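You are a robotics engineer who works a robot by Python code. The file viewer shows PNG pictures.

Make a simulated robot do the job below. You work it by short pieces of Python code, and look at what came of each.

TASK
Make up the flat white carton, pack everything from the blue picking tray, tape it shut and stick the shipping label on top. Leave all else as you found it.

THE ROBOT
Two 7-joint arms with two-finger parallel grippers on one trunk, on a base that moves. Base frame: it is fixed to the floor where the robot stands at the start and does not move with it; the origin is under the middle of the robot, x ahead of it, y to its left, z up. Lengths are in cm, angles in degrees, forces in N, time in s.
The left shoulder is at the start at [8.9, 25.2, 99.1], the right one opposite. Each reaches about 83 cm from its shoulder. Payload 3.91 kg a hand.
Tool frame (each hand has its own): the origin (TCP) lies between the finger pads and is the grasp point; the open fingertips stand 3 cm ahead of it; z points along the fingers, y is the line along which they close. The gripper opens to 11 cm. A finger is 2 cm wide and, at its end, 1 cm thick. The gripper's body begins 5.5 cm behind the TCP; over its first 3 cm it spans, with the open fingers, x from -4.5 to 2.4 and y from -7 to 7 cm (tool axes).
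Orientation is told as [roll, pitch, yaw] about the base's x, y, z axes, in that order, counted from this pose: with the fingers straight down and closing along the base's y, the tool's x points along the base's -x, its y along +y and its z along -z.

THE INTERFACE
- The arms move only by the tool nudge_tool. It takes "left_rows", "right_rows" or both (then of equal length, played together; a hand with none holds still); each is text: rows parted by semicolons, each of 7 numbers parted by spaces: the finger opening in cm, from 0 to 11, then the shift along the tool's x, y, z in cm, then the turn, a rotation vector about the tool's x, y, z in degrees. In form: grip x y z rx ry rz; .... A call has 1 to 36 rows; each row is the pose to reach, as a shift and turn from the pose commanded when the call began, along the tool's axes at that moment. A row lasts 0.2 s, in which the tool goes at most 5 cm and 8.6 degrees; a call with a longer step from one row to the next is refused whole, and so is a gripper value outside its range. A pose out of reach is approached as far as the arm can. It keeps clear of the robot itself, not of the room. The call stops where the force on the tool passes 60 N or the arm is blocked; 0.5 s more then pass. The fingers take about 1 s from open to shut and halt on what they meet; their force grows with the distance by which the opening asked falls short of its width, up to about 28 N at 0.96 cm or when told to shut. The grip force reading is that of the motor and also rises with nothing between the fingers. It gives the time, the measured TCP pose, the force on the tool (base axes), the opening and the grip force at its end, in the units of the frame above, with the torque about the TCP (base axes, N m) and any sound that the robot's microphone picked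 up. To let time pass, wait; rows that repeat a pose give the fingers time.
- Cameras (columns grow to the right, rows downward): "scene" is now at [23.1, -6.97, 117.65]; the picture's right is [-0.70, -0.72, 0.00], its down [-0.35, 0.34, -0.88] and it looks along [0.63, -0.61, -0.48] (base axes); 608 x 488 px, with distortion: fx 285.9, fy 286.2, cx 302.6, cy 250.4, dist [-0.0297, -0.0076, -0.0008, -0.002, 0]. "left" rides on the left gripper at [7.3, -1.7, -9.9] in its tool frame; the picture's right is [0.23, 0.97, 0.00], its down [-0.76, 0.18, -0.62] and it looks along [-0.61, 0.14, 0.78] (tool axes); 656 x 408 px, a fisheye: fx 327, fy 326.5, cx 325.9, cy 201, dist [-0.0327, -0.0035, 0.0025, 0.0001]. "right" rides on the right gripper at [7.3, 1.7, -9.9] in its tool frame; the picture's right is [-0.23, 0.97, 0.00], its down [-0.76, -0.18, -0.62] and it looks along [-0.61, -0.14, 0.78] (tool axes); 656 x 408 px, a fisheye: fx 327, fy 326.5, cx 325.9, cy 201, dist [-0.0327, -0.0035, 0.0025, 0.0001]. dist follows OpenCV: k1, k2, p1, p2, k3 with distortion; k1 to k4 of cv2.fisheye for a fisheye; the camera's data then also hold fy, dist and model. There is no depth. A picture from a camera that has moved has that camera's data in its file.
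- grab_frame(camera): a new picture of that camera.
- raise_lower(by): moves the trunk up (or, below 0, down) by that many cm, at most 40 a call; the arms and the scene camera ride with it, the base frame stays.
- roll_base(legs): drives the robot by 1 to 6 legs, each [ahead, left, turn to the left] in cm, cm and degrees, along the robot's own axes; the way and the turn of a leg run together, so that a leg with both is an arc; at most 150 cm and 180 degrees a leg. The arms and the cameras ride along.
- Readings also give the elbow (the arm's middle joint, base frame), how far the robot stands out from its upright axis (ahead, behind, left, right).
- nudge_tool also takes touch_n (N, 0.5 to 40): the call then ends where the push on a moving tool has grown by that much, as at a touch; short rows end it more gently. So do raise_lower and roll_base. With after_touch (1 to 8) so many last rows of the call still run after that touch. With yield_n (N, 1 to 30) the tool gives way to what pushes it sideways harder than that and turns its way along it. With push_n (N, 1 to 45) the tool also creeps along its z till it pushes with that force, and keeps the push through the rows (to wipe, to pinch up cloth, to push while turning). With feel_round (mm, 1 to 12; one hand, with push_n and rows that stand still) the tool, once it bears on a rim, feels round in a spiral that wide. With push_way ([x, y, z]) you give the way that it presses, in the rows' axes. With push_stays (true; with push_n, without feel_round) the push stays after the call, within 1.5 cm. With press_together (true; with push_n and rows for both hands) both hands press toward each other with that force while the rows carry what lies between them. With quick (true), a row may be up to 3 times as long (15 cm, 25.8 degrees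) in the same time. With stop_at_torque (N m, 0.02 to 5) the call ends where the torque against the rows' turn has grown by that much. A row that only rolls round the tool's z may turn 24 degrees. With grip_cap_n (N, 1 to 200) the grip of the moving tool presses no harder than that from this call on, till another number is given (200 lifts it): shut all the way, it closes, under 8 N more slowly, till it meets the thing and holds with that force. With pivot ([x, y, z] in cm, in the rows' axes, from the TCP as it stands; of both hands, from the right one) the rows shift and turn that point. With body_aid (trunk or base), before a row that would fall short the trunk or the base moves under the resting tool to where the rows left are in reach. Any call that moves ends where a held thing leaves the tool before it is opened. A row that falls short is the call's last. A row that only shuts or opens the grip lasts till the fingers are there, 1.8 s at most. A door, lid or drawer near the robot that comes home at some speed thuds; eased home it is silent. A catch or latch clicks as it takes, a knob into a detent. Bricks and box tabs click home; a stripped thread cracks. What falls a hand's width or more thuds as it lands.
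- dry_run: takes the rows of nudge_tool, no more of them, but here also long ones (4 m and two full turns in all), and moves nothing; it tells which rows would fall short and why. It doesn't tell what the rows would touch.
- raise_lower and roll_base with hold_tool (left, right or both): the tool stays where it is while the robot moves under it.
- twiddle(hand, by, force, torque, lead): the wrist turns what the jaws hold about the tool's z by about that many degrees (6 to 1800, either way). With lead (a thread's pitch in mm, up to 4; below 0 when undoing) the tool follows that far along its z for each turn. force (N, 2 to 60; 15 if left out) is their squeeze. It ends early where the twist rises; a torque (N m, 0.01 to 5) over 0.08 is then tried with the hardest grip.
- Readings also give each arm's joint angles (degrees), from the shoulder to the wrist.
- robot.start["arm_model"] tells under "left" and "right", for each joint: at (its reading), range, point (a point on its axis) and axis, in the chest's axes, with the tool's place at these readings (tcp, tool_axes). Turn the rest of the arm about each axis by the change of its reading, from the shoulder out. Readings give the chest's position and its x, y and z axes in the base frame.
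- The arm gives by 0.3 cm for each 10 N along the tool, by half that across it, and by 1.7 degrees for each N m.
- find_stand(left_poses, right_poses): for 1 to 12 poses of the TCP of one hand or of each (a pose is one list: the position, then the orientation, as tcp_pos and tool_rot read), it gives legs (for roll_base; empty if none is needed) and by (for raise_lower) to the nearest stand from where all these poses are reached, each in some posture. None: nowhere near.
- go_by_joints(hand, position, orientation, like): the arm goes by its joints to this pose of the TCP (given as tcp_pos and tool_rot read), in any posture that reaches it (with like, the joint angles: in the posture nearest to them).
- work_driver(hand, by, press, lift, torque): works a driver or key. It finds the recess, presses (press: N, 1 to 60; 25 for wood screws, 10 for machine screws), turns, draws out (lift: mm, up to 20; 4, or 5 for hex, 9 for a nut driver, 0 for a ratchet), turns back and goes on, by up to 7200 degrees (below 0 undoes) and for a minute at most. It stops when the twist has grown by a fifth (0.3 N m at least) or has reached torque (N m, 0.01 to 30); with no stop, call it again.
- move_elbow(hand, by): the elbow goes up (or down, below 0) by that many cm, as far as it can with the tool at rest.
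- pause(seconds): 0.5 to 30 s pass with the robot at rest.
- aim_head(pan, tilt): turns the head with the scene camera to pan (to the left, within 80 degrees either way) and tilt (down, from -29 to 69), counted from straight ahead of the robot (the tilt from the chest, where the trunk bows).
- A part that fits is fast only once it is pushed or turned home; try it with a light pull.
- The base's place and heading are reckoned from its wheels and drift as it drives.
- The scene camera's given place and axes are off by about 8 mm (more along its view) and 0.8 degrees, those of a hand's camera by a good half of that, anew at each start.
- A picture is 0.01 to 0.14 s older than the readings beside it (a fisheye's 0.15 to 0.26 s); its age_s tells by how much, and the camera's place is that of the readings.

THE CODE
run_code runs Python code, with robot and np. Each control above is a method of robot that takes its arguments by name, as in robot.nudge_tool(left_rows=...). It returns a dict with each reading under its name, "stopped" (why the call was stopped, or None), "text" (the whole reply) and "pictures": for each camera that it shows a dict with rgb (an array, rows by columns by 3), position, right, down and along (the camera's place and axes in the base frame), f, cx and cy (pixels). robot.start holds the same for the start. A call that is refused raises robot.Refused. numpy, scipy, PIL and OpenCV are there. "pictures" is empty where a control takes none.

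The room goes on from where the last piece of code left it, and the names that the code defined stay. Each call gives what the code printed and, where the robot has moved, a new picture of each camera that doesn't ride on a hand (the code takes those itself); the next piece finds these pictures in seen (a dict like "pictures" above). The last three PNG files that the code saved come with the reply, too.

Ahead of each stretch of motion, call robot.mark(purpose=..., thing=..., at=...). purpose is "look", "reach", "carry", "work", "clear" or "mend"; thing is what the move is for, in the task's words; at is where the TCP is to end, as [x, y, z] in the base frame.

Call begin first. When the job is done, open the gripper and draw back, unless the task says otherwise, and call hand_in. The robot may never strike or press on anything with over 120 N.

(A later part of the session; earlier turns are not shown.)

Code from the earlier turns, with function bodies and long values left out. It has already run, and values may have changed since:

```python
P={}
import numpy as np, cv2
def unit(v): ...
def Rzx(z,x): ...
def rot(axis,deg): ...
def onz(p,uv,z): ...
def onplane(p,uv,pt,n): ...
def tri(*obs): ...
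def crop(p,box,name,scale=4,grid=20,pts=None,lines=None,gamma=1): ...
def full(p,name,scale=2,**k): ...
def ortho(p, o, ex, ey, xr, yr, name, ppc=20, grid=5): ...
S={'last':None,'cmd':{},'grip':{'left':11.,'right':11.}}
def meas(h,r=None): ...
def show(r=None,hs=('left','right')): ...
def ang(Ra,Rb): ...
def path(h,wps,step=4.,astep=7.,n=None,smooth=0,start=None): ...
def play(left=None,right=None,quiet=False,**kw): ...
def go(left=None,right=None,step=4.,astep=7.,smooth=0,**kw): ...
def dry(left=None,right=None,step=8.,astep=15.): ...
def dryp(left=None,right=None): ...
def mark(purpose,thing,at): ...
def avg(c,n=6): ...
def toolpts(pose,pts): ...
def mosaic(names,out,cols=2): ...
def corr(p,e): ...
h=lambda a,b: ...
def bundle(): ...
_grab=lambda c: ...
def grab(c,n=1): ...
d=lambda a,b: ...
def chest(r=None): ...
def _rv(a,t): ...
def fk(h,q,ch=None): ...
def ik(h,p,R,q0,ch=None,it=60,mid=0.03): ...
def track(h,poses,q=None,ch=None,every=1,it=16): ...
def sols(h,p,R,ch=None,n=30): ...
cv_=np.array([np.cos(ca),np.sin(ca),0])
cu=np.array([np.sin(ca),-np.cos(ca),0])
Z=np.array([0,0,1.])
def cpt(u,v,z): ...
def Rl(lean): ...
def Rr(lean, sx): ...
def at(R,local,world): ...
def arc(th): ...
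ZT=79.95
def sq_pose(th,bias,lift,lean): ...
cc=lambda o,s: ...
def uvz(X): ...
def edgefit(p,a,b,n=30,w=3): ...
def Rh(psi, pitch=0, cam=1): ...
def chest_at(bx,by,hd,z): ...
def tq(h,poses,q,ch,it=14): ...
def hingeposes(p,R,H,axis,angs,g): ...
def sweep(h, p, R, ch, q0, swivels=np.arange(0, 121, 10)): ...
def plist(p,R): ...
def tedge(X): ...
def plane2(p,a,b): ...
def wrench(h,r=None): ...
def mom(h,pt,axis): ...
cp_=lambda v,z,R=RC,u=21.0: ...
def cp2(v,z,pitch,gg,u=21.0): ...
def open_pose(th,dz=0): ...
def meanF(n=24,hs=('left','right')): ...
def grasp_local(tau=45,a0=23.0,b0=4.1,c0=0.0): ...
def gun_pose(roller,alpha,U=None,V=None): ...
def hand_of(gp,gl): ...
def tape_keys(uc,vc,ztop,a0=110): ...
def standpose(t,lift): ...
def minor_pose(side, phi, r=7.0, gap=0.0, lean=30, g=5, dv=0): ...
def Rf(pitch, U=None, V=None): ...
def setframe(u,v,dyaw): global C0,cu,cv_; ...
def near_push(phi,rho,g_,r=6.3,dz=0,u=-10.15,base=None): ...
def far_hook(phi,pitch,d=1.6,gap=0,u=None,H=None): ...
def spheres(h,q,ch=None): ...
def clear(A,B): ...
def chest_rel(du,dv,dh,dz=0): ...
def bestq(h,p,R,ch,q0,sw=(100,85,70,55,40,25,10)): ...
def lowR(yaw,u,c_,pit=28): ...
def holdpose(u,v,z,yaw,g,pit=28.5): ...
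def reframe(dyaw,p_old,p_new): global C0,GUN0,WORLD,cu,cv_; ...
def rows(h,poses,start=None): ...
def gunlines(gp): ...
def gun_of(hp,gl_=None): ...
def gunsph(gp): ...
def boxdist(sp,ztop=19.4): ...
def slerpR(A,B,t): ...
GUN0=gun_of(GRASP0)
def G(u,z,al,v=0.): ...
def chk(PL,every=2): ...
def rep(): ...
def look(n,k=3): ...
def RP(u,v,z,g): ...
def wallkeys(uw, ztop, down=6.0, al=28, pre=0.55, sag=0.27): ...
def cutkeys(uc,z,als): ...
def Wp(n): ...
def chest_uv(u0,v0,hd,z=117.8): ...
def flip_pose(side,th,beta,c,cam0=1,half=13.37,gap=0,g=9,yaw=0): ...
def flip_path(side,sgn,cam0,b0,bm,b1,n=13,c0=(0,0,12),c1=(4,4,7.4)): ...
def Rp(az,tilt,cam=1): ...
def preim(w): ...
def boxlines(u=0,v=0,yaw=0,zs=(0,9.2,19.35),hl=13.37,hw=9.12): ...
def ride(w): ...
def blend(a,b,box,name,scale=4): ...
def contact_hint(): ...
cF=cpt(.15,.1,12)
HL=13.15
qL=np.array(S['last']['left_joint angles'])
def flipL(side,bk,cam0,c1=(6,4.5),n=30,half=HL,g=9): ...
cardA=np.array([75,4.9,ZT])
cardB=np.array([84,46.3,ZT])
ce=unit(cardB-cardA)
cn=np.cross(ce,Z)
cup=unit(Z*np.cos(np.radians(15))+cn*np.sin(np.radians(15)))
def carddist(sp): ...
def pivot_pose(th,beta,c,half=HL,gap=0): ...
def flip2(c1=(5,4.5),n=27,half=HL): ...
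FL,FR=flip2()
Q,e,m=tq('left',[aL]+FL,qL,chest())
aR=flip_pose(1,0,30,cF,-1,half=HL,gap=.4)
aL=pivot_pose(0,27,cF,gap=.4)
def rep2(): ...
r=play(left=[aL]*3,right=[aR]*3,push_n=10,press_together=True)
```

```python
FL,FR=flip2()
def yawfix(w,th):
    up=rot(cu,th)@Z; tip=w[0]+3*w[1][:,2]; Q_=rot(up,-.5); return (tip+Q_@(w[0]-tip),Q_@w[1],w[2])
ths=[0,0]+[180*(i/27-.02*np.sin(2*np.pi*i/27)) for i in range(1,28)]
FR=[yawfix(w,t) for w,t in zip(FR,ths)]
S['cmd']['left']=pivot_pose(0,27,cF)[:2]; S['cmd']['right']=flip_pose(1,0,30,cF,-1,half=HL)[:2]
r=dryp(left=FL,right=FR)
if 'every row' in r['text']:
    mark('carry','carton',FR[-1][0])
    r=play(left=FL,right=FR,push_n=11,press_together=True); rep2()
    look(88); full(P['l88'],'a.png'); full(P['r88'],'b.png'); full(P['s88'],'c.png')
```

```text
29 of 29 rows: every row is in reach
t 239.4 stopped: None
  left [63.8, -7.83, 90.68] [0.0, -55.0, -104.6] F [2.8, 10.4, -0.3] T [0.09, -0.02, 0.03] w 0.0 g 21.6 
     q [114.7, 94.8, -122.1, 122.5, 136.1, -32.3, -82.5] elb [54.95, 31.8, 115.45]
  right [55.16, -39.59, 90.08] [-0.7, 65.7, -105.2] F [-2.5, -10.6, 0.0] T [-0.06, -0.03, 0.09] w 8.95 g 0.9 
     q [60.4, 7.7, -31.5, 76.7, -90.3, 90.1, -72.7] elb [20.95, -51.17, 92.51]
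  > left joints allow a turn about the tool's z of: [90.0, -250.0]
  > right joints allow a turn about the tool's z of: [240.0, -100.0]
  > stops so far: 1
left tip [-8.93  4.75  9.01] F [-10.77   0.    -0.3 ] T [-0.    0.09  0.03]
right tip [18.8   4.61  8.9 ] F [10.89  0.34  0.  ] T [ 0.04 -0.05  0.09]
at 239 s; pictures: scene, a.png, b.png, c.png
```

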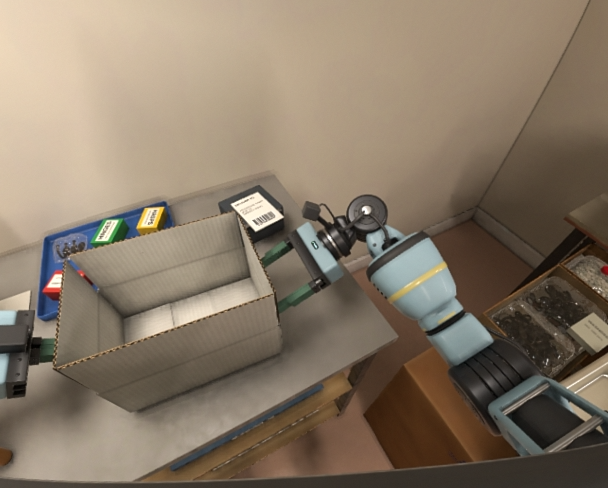

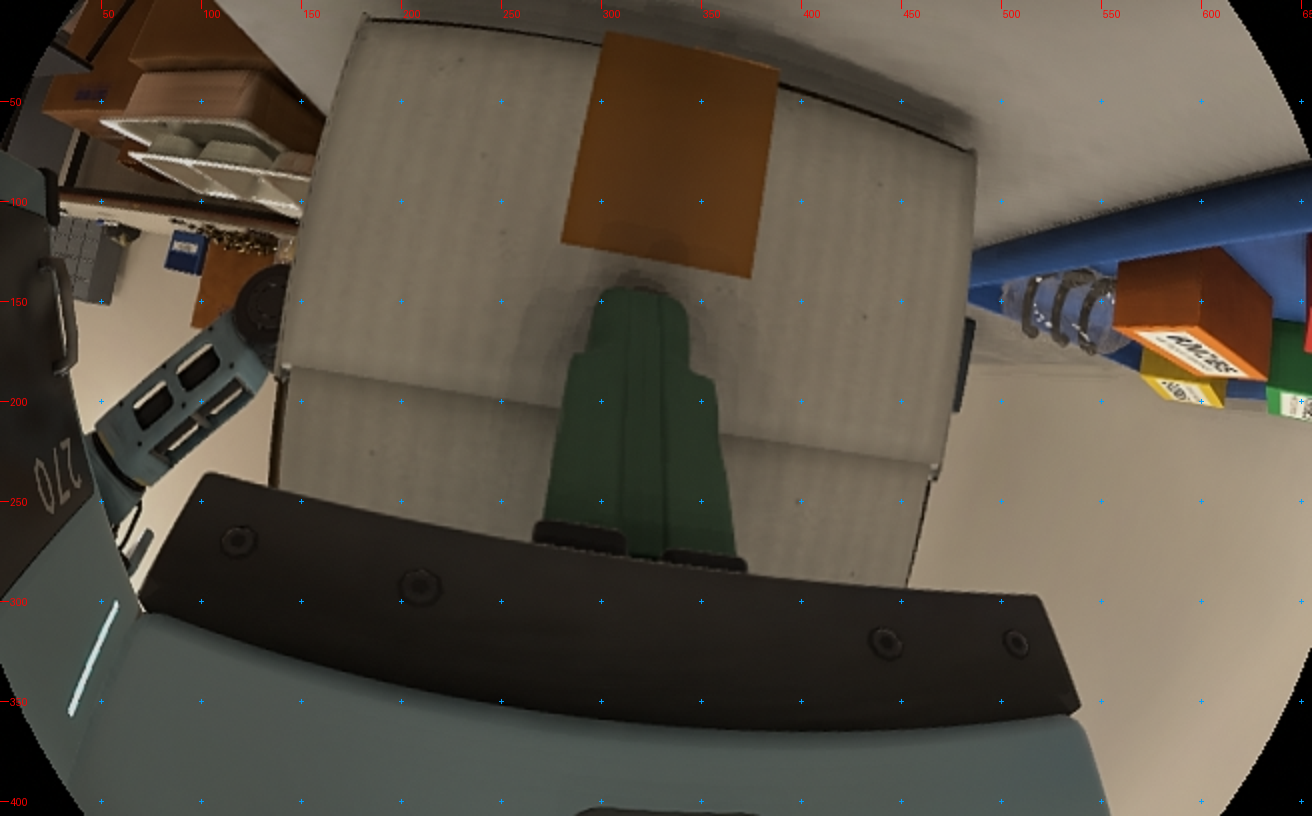

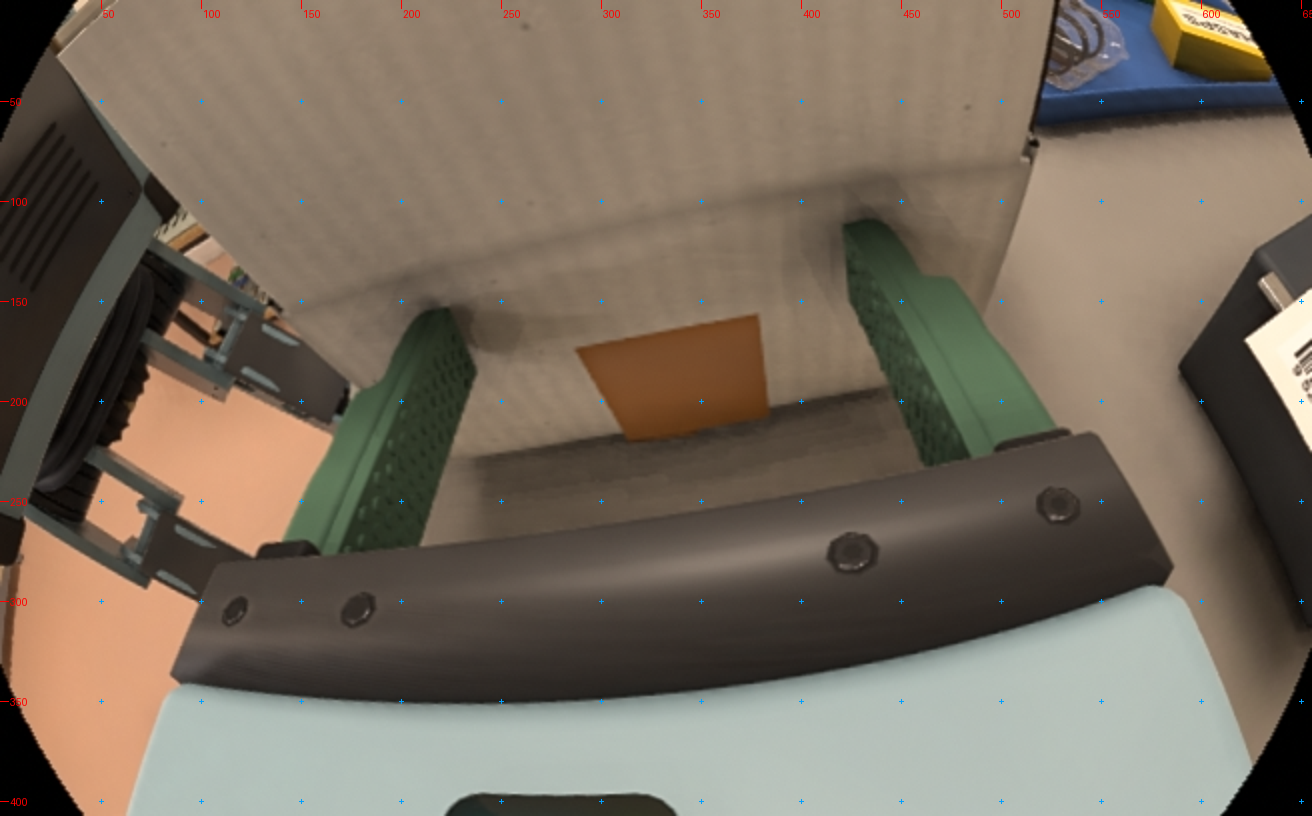

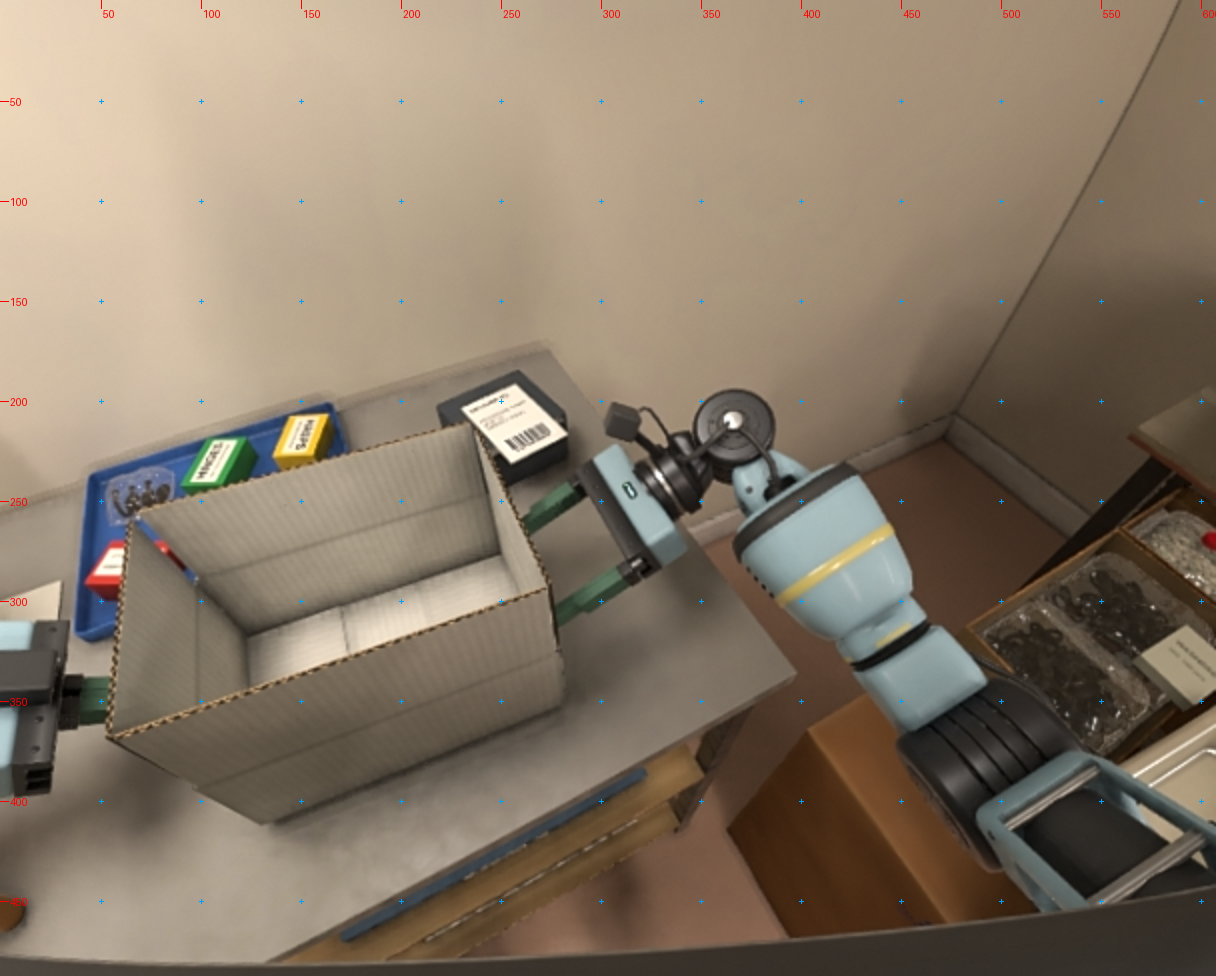

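```python
for uv in ((182,9),(486,75),(302,15),(388,35)): print('L',uvz(onplane(P['l88'],uv,cpt(-8.3,0,0),cu)))
for uv in ((236,228),(442,193),(313,220),(384,208)): print('R',uvz(onplane(P['r88'],uv,cpt(18.35,0,0),cu)))
```

```text
L [-8.3  -4.21  1.6 ]
L [-8.3  13.8   1.43]
L [-8.3   2.5   1.12]
L [-8.3   7.27  1.1 ]
R [18.35 -3.2   1.55]
R [18.35 10.88  1.41]
R [18.35  2.18  0.78]
R [18.35  6.98  0.73]
at 239 s; pictures: none, as the robot has not moved
```

```python
S['cmd']['left']=FL[-1][:2]; S['cmd']['right']=FR[-1][:2]
dz=(.5,.9,1.15,1.3)
DL=[(FL[-1][0]-[0,0,d],FL[-1][1],0) for d in dz]; DR=[(FR[-1][0]-[0,0,d],FR[-1][1],9) for d in dz]
mark('carry','carton',DR[-1][0])
r=play(left=DL,right=DR,push_n=9,press_together=True); rep2()
look(89)
for uv in ((182,9),(486,75)): print('L',uvz(onplane(P['l89'],uv,cpt(-8.3,0,0),cu)))
BL=boxlines(5.0,4.7,zs=(0,10.2,19.35),hl=13.25)
full(P['l89'],'a.png',lines=BL); full(P['r89'],'b.png',lines=BL); full(P['s89'],'c.png',lines=BL)
```

```text
t 240.7 stopped: None
  left [63.73, -7.84, 89.43] [0.5, -55.0, -104.9] F [3.2, 9.1, 3.7] T [-0.02, 0.02, 0.01] w 0.0 g 21.0 
     q [113.6, 93.6, -123.6, 121.3, 138.9, -30.7, -86.7] elb [55.49, 31.29, 115.22]
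  right [55.23, -39.45, 88.94] [0.0, 65.9, -104.4] F [-1.9, -8.8, 4.3] T [0.13, 0.02, 0.08] w 8.97 g 0.1 
     q [60.0, 7.5, -31.9, 75.0, -90.3, 89.6, -75.0] elb [20.71, -50.79, 91.94]
  > left joints allow a turn about the tool's z of: [90.0, -260.0]
  > right joints allow a turn about the tool's z of: [240.0, -90.0]
  > stops so far: 1
left tip [-8.9   4.7   7.76] F [-9.62  0.73  3.7 ] T [-0.01 -0.02  0.01]
right tip [18.64  4.64  7.77] F [8.99 0.45 4.3 ] T [-0.05  0.12  0.08]
L [-8.3  -4.3   0.36]
L [-8.3  13.69  0.27]
at 241 s; pictures: scene, a.png, b.png, c.png
```

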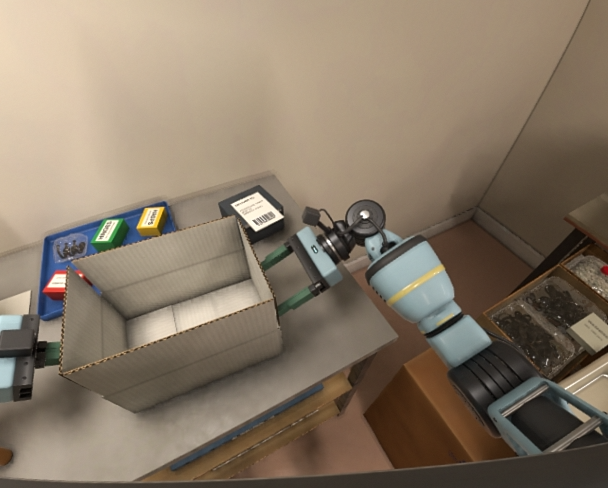

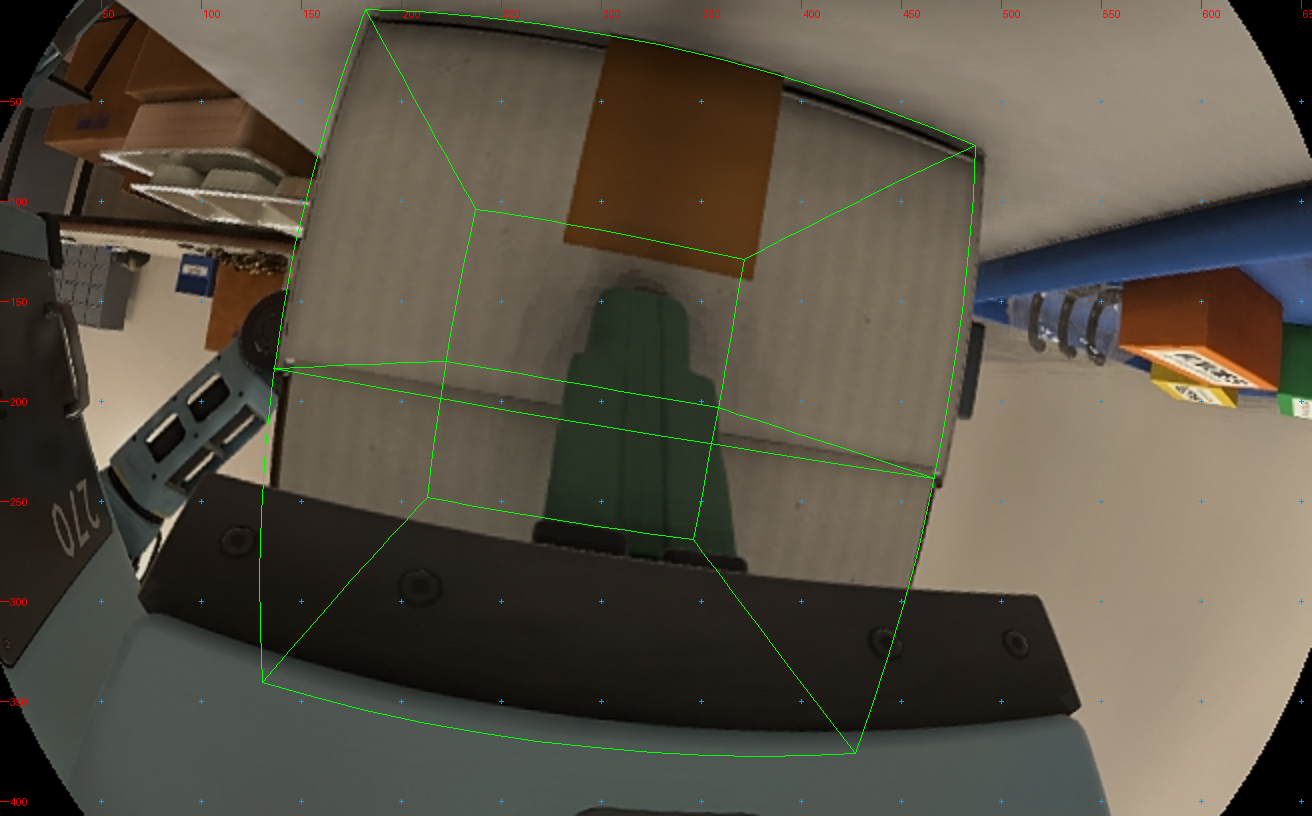

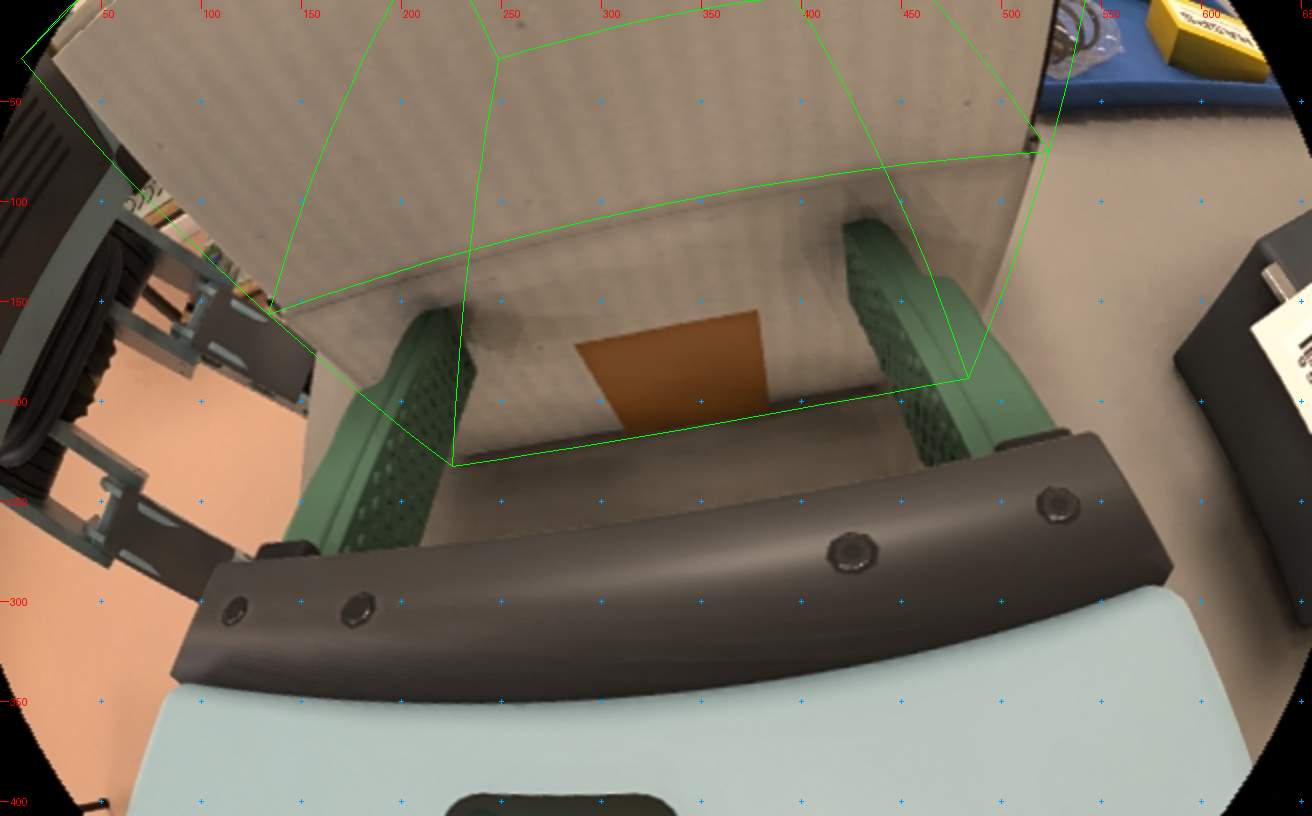

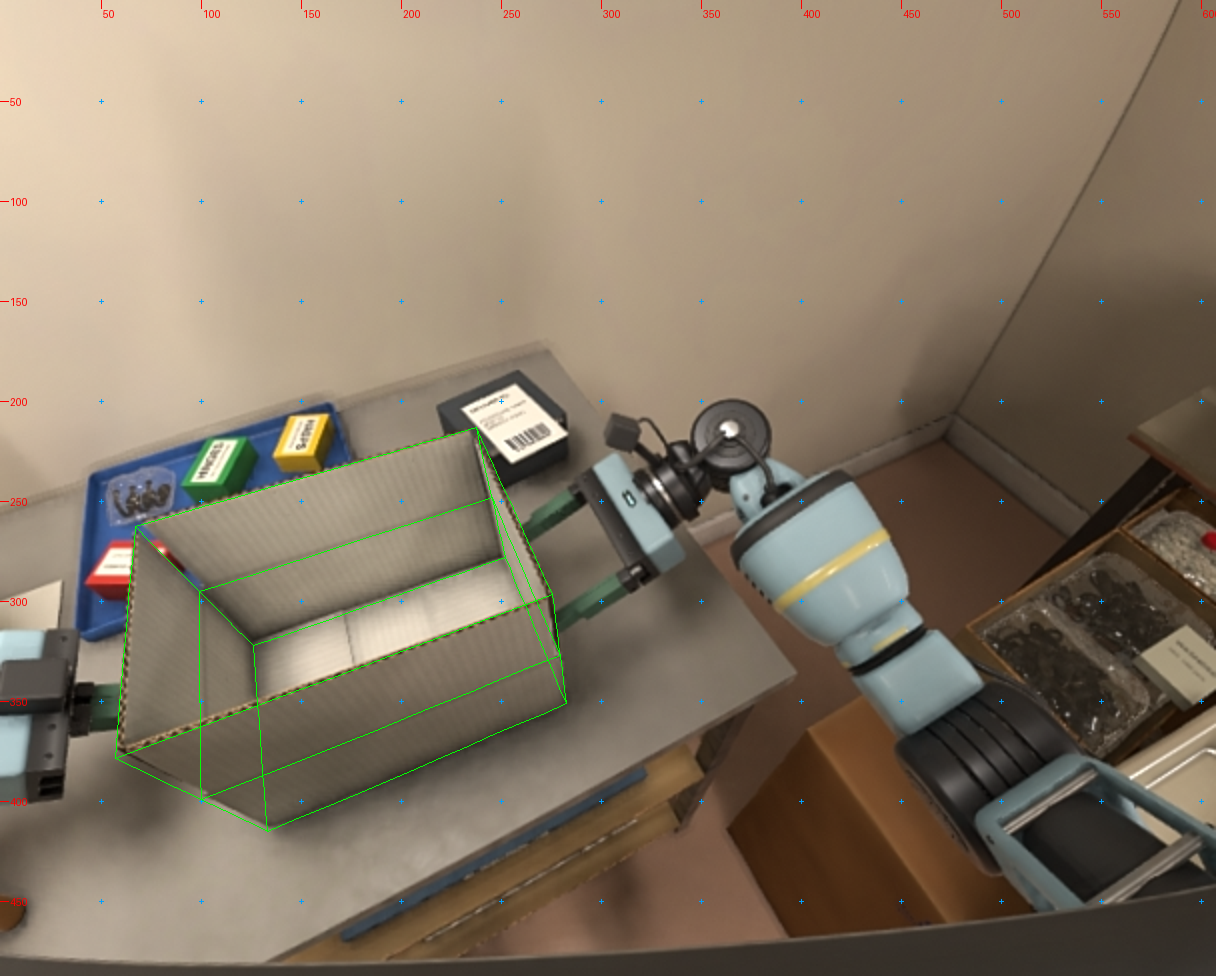

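```python
setframe(4.9,4.75,0)
X,e=tri((P['s77'],(31.5,131.5)),(P['s76'],(8.5,178))); print('top right',uvz(X),e)
X2,e=tri((P['s77'],(31.5,131.5)),(P['l66'],(534,145))); print('top right',uvz(X2),e)
X3,e=tri((P['s76'],(8.5,178)),(P['l66'],(534,145)),(P['l67'],(559,214)),(P['s77'],(31.5,131.5))); print('top right',uvz(X3),e)
print('foot right',uvz(onz(P['s76'],(87.5,333),ZT)),uvz(onz(P['s77'],(98,269.5),ZT)),'rear foot',uvz(onz(P['s76'],(96.5,261),ZT)),uvz(onz(P['s77'],(99.5,217.5),ZT)))
print('shoulder',uvz(fk('left',np.array(S['last']['left_joint angles']))[2][1]))
crop(P['s76'],(0,160,120,350),'a.png',scale=5,grid=10)
```

```text
frame [ 59.59 -23.56  79.95] yaw -15.050000000000002
top right [-32.71  22.85  26.04] [0.04 0.04]
top right [-32.04  21.25  26.88] [0.19 0.19]
top right [-31.78  21.18  26.99] [0.26 0.23 0.27 0.29]
foot right [-31.31   7.3    0.  ] [-31.5    6.89  -0.  ] rear foot [-32.44  26.41  -0.  ] [-32.67  26.02   0.  ]
shoulder [-21.09 -31.02  37.24]
at 241 s; pictures: a.png
```

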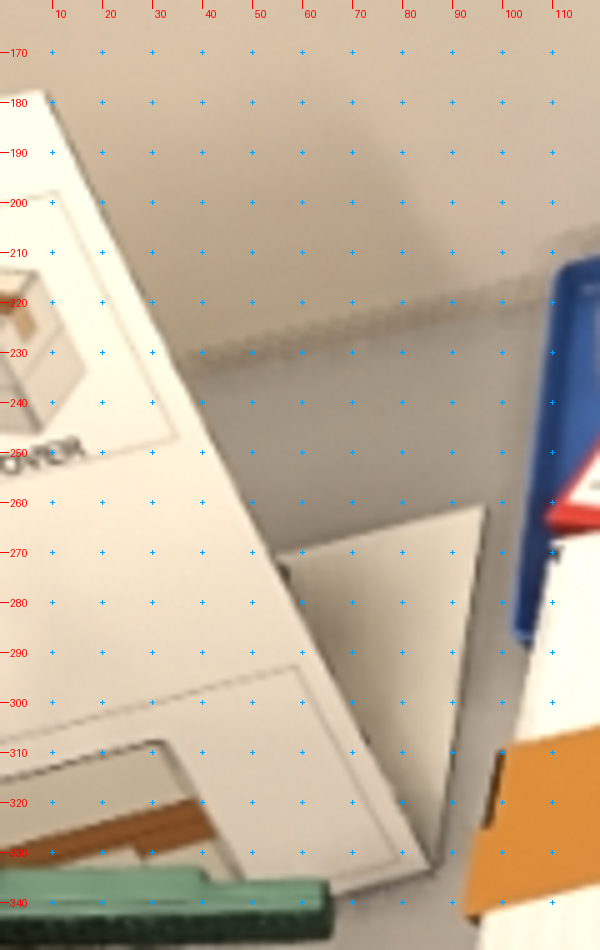

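```python
cardA=cpt(-31.4,7.1,0); cardT=cpt(-32,21.3,26.9); ce=unit([9,41.4,0]); cup=unit(cardT-cardA)
def carddist(sp):
    best=(99,)
    for n,p,r in sp:
        d=p-cardA; a=np.clip(d@ce,0,42.4); b=np.clip(d@cup,0,30.5); best=min(best,(round(np.linalg.norm(d-a*ce-b*cup)-r,1),n))
    return best
def walldist(sp,H=19.4):
    best=(99,)
    for n,p,r in sp:
        x=uvz(p); dz=max(0,x[2]-H)
        for nm,d in (('R',np.linalg.norm([x[0]-13.1,max(0,abs(x[1])-9),dz])),('L',np.linalg.norm([x[0]+13.1,max(0,abs(x[1])-9),dz])),('far',np.linalg.norm([max(0,abs(x[0])-13.1),x[1]-8.95,dz])),('near',np.linalg.norm([max(0,abs(x[0])-13.1),x[1]+8.95,dz]))):
            best=min(best,(round(d-r-.17,1),n,nm))
    return best
def azv(az): return np.cos(np.radians(az))*cu+np.sin(np.radians(az))*cv_
tests=[('yellow',(-4.9-.5,34.15-1.4,4.3),70,24),('green',(-14.7-.6,33.65-1.4,4.3),67,24),('bag1',(-23.4+.5,33.3-1.2,3.5),115,28),('bag1b',(-23.4,33.3-1.2,3.5),90,28),('orange',(-13.3,23,4.8),91,0),('red',(-23.1,21.25,4.6),156,0),('red t',(-22,20.7,4.6),156,12),('bag2',(-5.4,21.25,3.5),115,0),
 ('far R',(3.6,3.1,4.9),90,24),('far L',(-3.6,3.1,4.9),90,24),('near R',(3.6,-3.7,5.4),90,0),('near L',(-3.6,-3.7,5.4),90,0),('end L',(-8.2,0,4.6),180,28),('end R',(9,0,4.3),180,-10)]
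c_=chest()
for nm,p_,az,ti in tests:
    R=Rp(az,ti); print(nm)
    for s,q,c in sweep('left',cpt(*p_),R,c_,np.array([100,40,-90,70,80,-70,-100.]),(120,100,80)):
        sp=spheres('left',q); print('    ',s,q.round(0).astype(int).tolist(),'' if c<1e-5 else '!','elb z %.0f'%fk('left',q)[2][3][2],'card %.1f %s'%carddist(sp),'box %.1f %s %s'%walldist(sp))
```

```text
yellow
     120 [111, 30, -122, 53, 98, -41, -153]  elb z 115 card 11.3 fore13 box 3.3 fore13 L
     100 [102, 33, -99, 53, 81, -50, -153]  elb z 111 card 10.4 fore18 box 2.2 fore13 L
     80 [92, 33, -75, 53, 65, -59, -156]  elb z 107 card 10.0 fore18 box 0.9 fore13 L
green
     120 [113, 44, -123, 60, 101, -38, -164]  elb z 116 card 3.1 fore9 box 7.0 fore9 L
     100 [100, 47, -97, 60, 83, -48, -164]  elb z 111 card 2.5 fore13 box 6.7 fore9 L
     80 [86, 46, -69, 60, 68, -58, -167]  elb z 107 card 2.2 fore13 box 6.0 fore9 L
bag1
     120 [112, 46, -123, 63, 74, -50, -101]  elb z 115 card 2.3 fore9 box 6.6 fore9 L
     100 [98, 49, -96, 63, 60, -60, -106]  elb z 111 card 1.7 fore9 box 6.4 fore9 L
     80 [83, 48, -67, 63, 46, -68, -113]  elb z 106 card 1.6 fore13 box 5.8 fore9 L
bag1b
     120 [113, 51, -124, 66, 80, -37, -130]  elb z 115 card -0.9 fore9 box 9.3 fore9 L
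     100 [96, 55, -94, 66, 67, -48, -135]  elb z 111 card -1.4 fore9 box 9.1 fore9 L
     80 [79, 53, -63, 66, 55, -58, -142]  elb z 106 card -1.6 fore9 box 8.6 fore9 L
orange
     120 [118, 42, -126, 69, 107, -61, -135]  elb z 118 card 7.3 fore13 box 5.3 fore9 L
     100 [104, 46, -99, 69, 90, -73, -134]  elb z 113 card 6.2 fore13 box 4.5 fore9 L
     80 [89, 45, -72, 69, 74, -85, -135]  elb z 107 card 5.8 fore13 box 3.4 fore9 L
red
     120 [122, 55, -130, 76, 104, -60, -76]  elb z 118 card 1.0 fore9 box 9.1 wrist L
     100 [101, 60, -97, 76, 88, -72, -75]  elb z 113 card 0.4 fore9 box 9.0 wrist L
     80 [79, 57, -61, 76, 73, -85, -77]  elb z 107 card 0.0 fore9 box 9.1 fore9 L
red t
     120 [122, 52, -130, 82, 89, -64, -61]  elb z 119 card 3.3 cam box 4.6 wrist L
     100 [102, 57, -98, 82, 75, -77, -63]  elb z 113 card 3.3 cam box 4.6 wrist L
     80 [80, 55, -64, 82, 61, -90, -68]  elb z 107 card 3.2 fore9 box 4.7 wrist L
bag2
     120 [116, 33, -125, 68, 106, -61, -103]  elb z 117 card 13.2 fore13 box 2.8 fore9 far
     100 [104, 37, -101, 68, 89, -72, -102]  elb z 112 card 11.6 fore18 box 1.3 fore13 L
     80 [90, 37, -76, 68, 73, -83, -103]  elb z 107 card 10.9 fore18 box -0.8 fore13 L
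far R
     120 [123, 24, -130, 116, 58, -66, -55]  elb z 121 card 19.6 elbow box -1.8 wrist near
     100 [107, 32, -111, 116, 51, -80, -65]  elb z 113 card 14.5 elbow box -2.0 wrist near
     80 [88, 35, -88, 116, 42, -93, -77]  elb z 105 card 12.2 elbow box -2.2 wrist near
far L
     120 [125, 36, -134, 125, 51, -65, -56]  elb z 121 card 17.8 elbow box -1.8 wrist near
     100 [106, 46, -111, 125, 46, -79, -69]  elb z 113 card 14.6 elbow box -2.1 wrist near
     80 [81, 48, -83, 125, 39, -92, -82]  elb z 104 card 13.6 elbow box -3.6 fore9 L
near R
     120 [126, 25, -129, 116, 86, -55, -70]  elb z 122 card 20.1 elbow box 0.2 body near
     100 [109, 33, -109, 116, 77, -72, -73]  elb z 114 card 14.8 elbow box 0.2 body near
     80 [90, 36, -86, 116, 68, -89, -78]  elb z 106 card 12.3 elbow box -0.2 fore13 L
near L
     120 [128, 37, -134, 125, 79, -55, -72]  elb z 122 card 18.9 elbow box 0.2 body near
     100 [109, 47, -110, 125, 73, -73, -77]  elb z 114 card 15.3 elbow box 0.2 body near
     80 [84, 48, -81, 125, 66, -90, -83]  elb z 106 card 13.7 elbow box -1.8 fore9 L
end L
     120 [122, 30, -131, 111, 89, -81, 10]  elb z 120 card 17.7 elbow box -0.1 cam L
     100 [105, 38, -109, 111, 79, -98, 8]  elb z 112 card 13.9 elbow box -0.1 cam L
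     80 [85, 40, -84, 111, 67, -114, 3]  elb z 105 card 12.3 elbow box -3.5 fore13 L
end R
     120 [123, 23, -128, 106, 87, -45, 14]  elb z 121 card 19.9 elbow box 0.4 body R
     100 [108, 30, -108, 106, 77, -61, 11]  elb z 113 card 15.0 elbow box 0.4 body R
     80 [90, 32, -86, 106, 68, -77, 5]  elb z 106 card 12.6 elbow box -1.0 fore18 L
at 241 s; pictures: none, as the robot has not moved
```

```python
def chk2(PL,every=2,q=None):
    q=np.array(S['last']['left_joint angles'] if q is None else q,float)
    for i,w in enumerate(PL):
        q,ep,er=ik('left',w[0],w[1],q,it=16,mid=0.0); sp=spheres('left',q)+[('tip',toolpts(w,[[0,y,2.3]])[0],1.2) for y in (-w[2]/2-.5,w[2]/2+.5)]
        if i%every==0 or i==len(PL)-1: print(i,uvz(w[0]).round(0),q.round(0).astype(int).tolist(),'%.1f'%ep,'elb z %.0f'%fk('left',q)[2][3][2],'card %.1f %s'%carddist(sp),'box %.1f %s %s'%walldist(sp))
    return q
def pickpose(c,az,tilt,z,back=0,g=7.5):
    return (cpt(c[0],c[1],z)-back*azv(az),Rp(az,tilt),g)
def hover(w,d=9,g=None): return (w[0]-d*w[1][:,2],w[1],w[2] if g is None else g)
pk=pickpose((-4.9,34.15),70,20,4.3,1.8); hv=hover(pk,10)
pl,Rl_=meas('left'); pr,Rr_=meas('right')
S['cmd']['left']=(pl+.35*cu-[0,0,.12],Rl_); S['cmd']['right']=(pr-.35*cu-[0,0,.12],Rr_)
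wl=[(pl-2.5*cu+[0,0,.5],Rl_,0),(cpt(-18,1,19),slerpR(Rl_,hv[1],.25),0),(cpt(-15,13,24),slerpR(Rl_,hv[1],.6),4),(cpt(-9,25,20),slerpR(Rl_,hv[1],.92),7),hv]
PL=[(pl-.7*cu,Rl_,0)]+path('left',wl,step=4.2,astep=7,smooth=1,start=(pl-.7*cu,Rl_))
PR=[(pr+.7*cu,Rr_,9),(pr+2.5*cu+[0,0,.5],Rr_,9),(pr+4.5*cu+[0,0,2],Rr_,9),(pr+5.5*cu+[0,0,3.5],Rr_,9)]
chk2(PL); dryp(left=PL,right=PR)
```

```text
0 [-17.  -0.   9.] [114, 94, -124, 121, 139, -32, -88] 0.0 elb z 116 card 8.7 body box 0.6 tip L
2 [-18.   0.  13.] [116, 98, -116, 122, 129, -43, -83] 0.0 elb z 116 card 9.5 cam box 2.2 tip L
4 [-18.   1.  17.] [120, 97, -109, 124, 122, -54, -81] 0.0 elb z 116 card 9.7 cam box 1.9 tip L
6 [-18.   3.  20.] [123, 92, -105, 121, 118, -62, -84] 0.0 elb z 117 card 8.3 cam box 1.2 tip L
8 [-17.   7.  21.] [125, 84, -102, 115, 115, -68, -91] 0.0 elb z 118 card 6.1 cam box 0.0 tip L
10 [-16.  11.  23.] [127, 76, -101, 108, 111, -73, -100] 0.0 elb z 119 card 5.9 cam box 1.9 tip L
12 [-14.  14.  23.] [128, 69, -101, 101, 106, -75, -110] 0.0 elb z 120 card 8.9 cam box 4.2 tip L
14 [-12.  19.  22.] [126, 61, -102, 94, 100, -74, -121] 0.0 elb z 121 card 11.4 body box 8.3 tip L
16 [-10.  23.  21.] [124, 54, -103, 87, 94, -71, -131] 0.0 elb z 121 card 12.2 fore9 box 10.2 body L
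18 [-8. 27. 17.] [120, 46, -105, 77, 88, -65, -142] 0.0 elb z 119 card 11.2 fore13 box 10.5 body far
19 [-7. 29. 14.] [116, 42, -106, 70, 86, -60, -147] 0.0 elb z 118 card 10.9 fore13 box 8.9 fore9 L
20 of 20 rows: every row is in reach
at 241 s; pictures: scene
```

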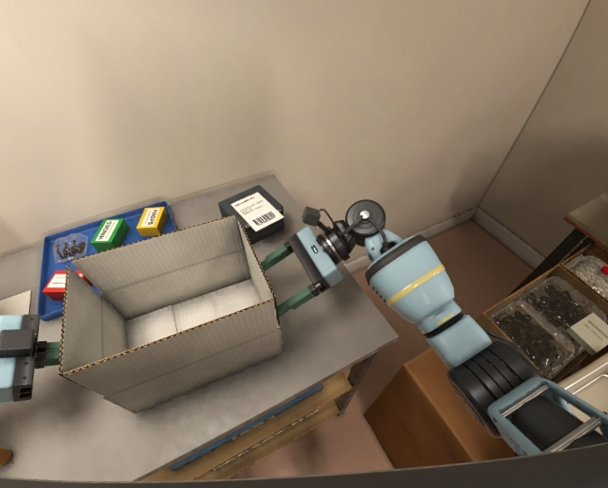

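```python
wl=[(pl-2.8*cu+[0,0,.5],Rl_,0),(cpt(-19,1,20),slerpR(Rl_,hv[1],.25),0),(cpt(-16.5,13,25),slerpR(Rl_,hv[1],.6),0),(cpt(-9,25,20),slerpR(Rl_,hv[1],.92),7),hv]
PL=[(pl-.7*cu,Rl_,0)]+path('left',wl,step=4.2,astep=7,smooth=1,start=(pl-.7*cu,Rl_))
chk2(PL[4:14],1)
mark('reach','yellow box of hasps',hv[0])
r=play(left=PL,right=PR); look(90)
def itemlines(c,az,L,W,H=4.5):
    a=azv(az); b=np.cross(Z,a); o=cpt(c[0],c[1],H); cs=[o+i*L/2*a+j*W/2*b for i,j in ((-1,-1),(1,-1),(1,1),(-1,1))]
    return [(cs[i],cs[(i+1)%4]) for i in range(4)]
IT={'yellow':((-4.9,34.15),70,7.2,4.7),'green':((-14.7,33.65),67,7.5,4.7),'orange':((-13.3,22.45),91,7.8,4.4),'red':((-23.1,21.25),156,6.8,4.9)}
IL=sum([itemlines(*v) for v in IT.values()],[])
BL=boxlines(0,0,zs=(0,10.2,19.35),hl=13.25)
full(P['l90'],'a.png',lines=IL); full(P['s90'],'c.png',lines=IL+BL)
ortho(P['l90'],cpt(0,0,4.5),cu,-cv_,(-30,3),(-42,-14),'b.png',ppc=35,grid=2)
```

```text
0 [-19.   1.  18.] [121, 98, -109, 124, 122, -56, -81] 0.0 elb z 116 card 10.0 cam box 2.8 tip L
1 [-19.   1.  20.] [123, 97, -106, 123, 121, -61, -82] 0.0 elb z 116 card 9.8 cam box 2.7 tip L
2 [-19.   3.  21.] [125, 93, -104, 121, 119, -64, -84] 0.0 elb z 117 card 8.7 cam box 2.5 tip L
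3 [-18.   5.  22.] [126, 89, -103, 118, 118, -67, -88] 0.0 elb z 117 card 7.2 cam box 2.2 tip L
4 [-18.   7.  22.] [127, 85, -102, 114, 116, -70, -92] 0.0 elb z 118 card 6.1 cam box 2.0 tip L
5 [-17.   9.  23.] [128, 81, -101, 111, 114, -73, -96] 0.0 elb z 119 card 5.4 cam box 2.1 tip L
6 [-17.  10.  24.] [128, 78, -101, 108, 112, -75, -101] 0.0 elb z 119 card 5.4 cam box 2.6 tip L
7 [-16.  12.  24.] [129, 74, -100, 104, 110, -77, -106] 0.0 elb z 120 card 6.5 cam box 3.8 tip L
8 [-16.  14.  24.] [129, 70, -101, 101, 107, -77, -111] 0.0 elb z 120 card 8.2 cam box 4.9 tip L
9 [-14.  16.  24.] [128, 66, -101, 98, 104, -76, -116] 0.0 elb z 121 card 10.3 body box 6.3 tip L
t 245.3 stopped: None
  left [89.49, -24.78, 93.57] [-0.1, 19.9, 144.5] F [-0.2, -0.3, -0.2] T [-0.01, -0.01, -0.04] w 7.45 g 0.1 
     q [115.1, 41.9, -105.1, 70.4, 85.1, -60.5, -147.0] elb [68.48, 4.8, 117.68]
  right [53.87, -44.81, 92.19] [-0.1, 65.8, -104.6] F [-0.9, 0.6, 0.5] T [-0.01, -0.03, -0.01] w 8.97 g 0.1 
     q [63.2, 12.2, -29.0, 75.3, -85.7, 94.4, -73.9] elb [20.1, -53.7, 93.85]
  > left joints allow a turn about the tool's z of: [20.0, -320.0]
  > right joints allow a turn about the tool's z of: [250.0, -90.0]
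  > stops so far: 1
at 245 s; pictures: scene, a.png, c.png, b.png
```

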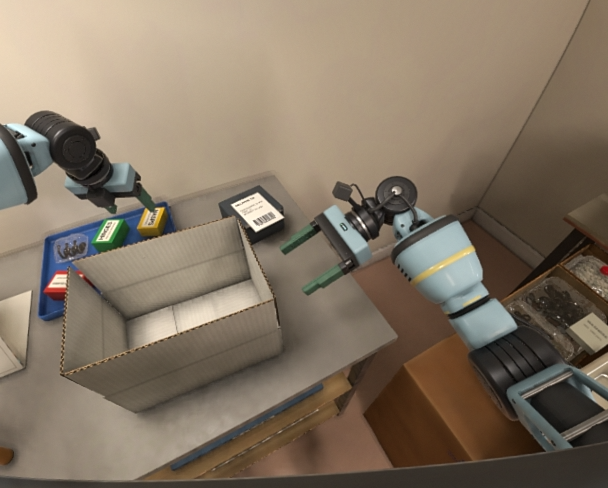

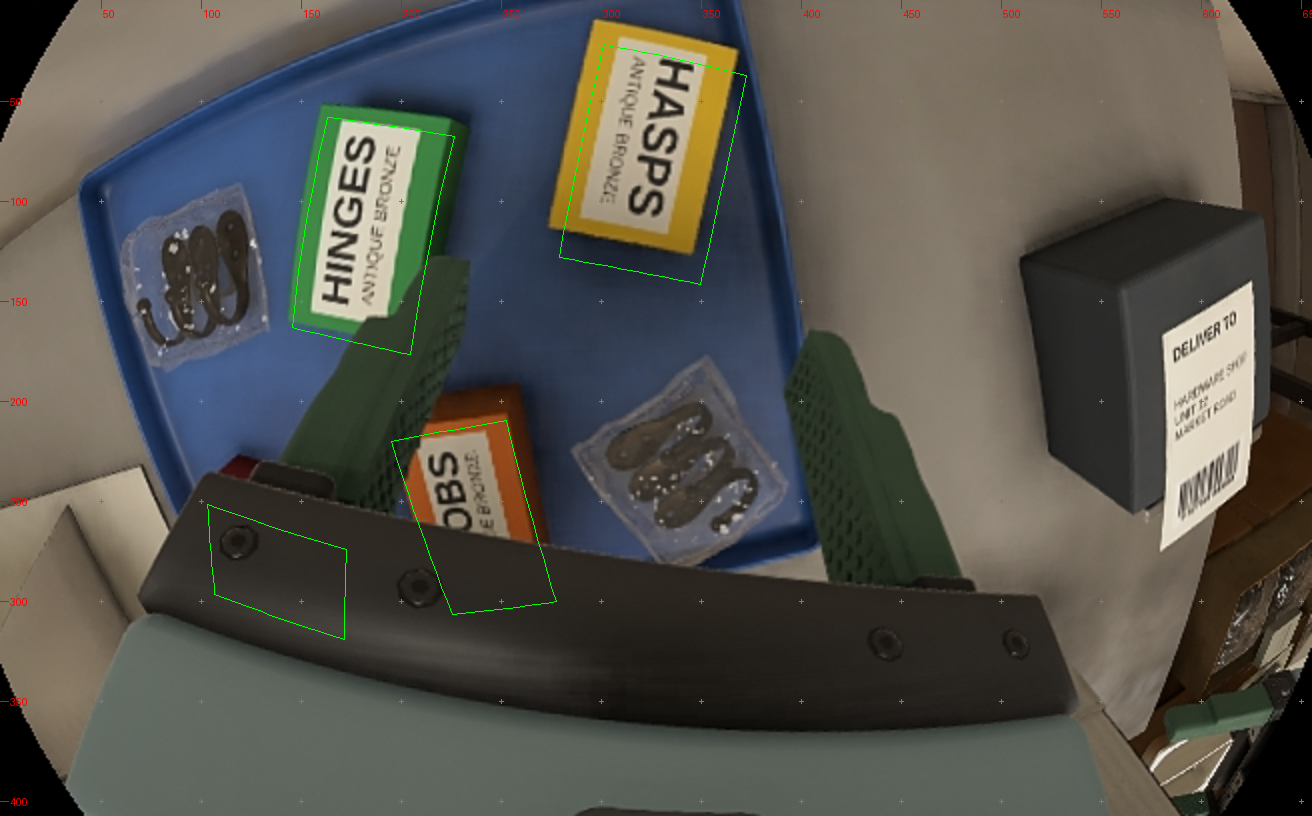

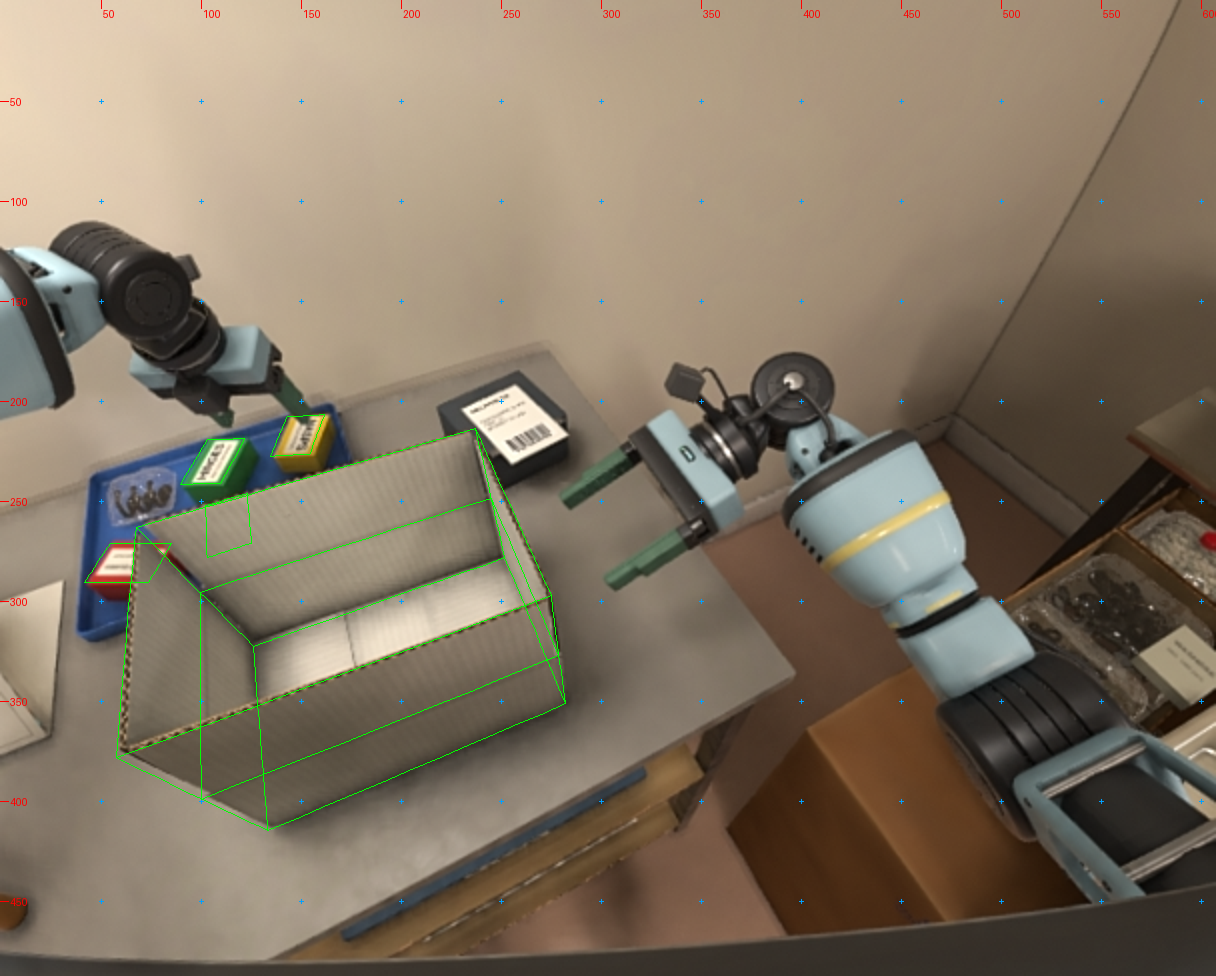

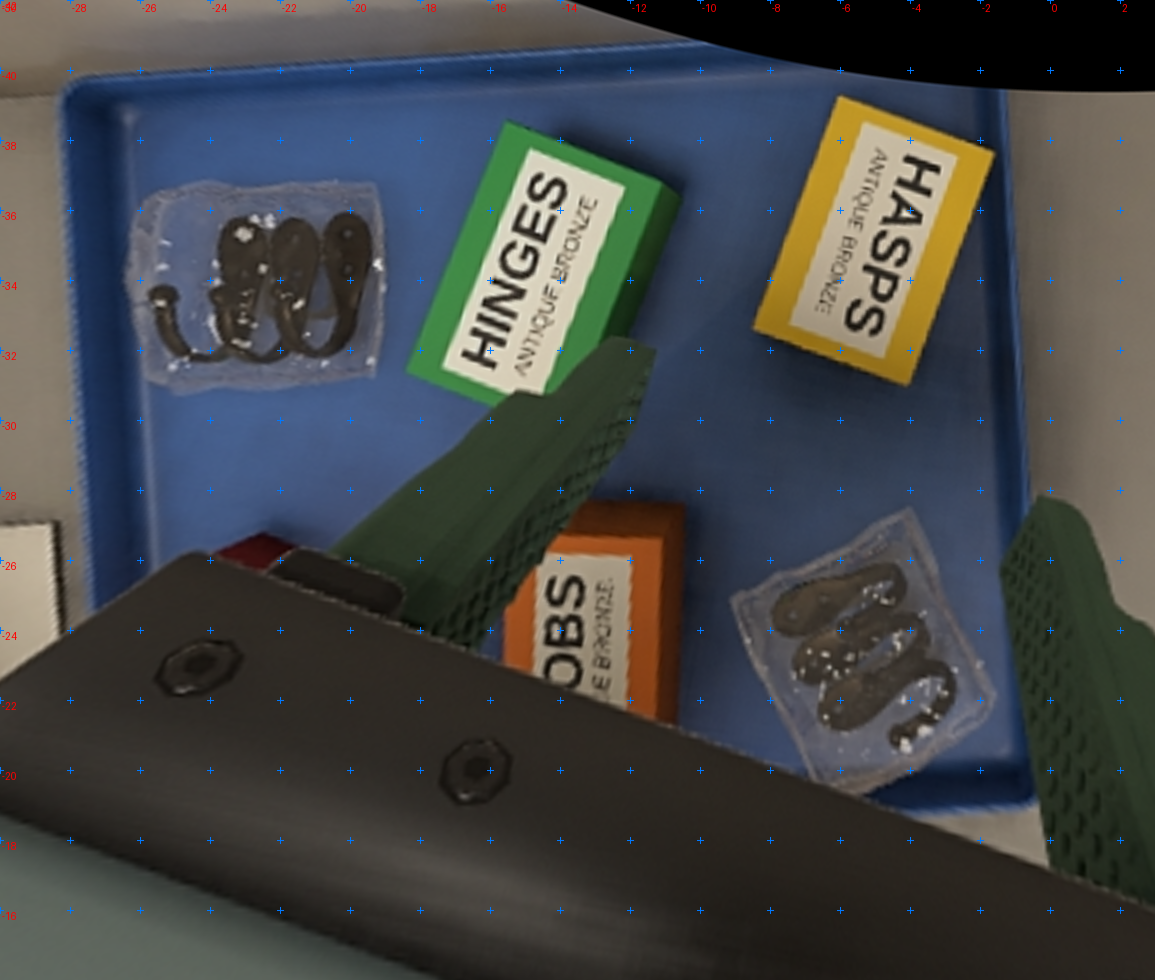

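```python
def topview(n,z,name=None,box=((-30,3),(-42,-14))): return ortho(P[n],cpt(0,0,z),cu,-cv_,*box,name,ppc=35,grid=2)
crop(P['l86'],(0,40,170,280),'a.png',scale=4.5,grid=10)
print('yellow',uvz(tri((P['l90'],(274.5,114)),(P['l86'],(26,73.5)))[0]),uvz(tri((P['l90'],(346,127)),(P['l86'],(68,59)))[0]))
print('orange',uvz(tri((P['l90'],(253.5,207.5)),(P['l86'],(59,94)))[0]))
```

```text
yellow [-9.04 33.13  6.53] [-3.91 30.85  3.82]
orange [-11.13  26.49   4.32]
at 245 s; pictures: a.png
```

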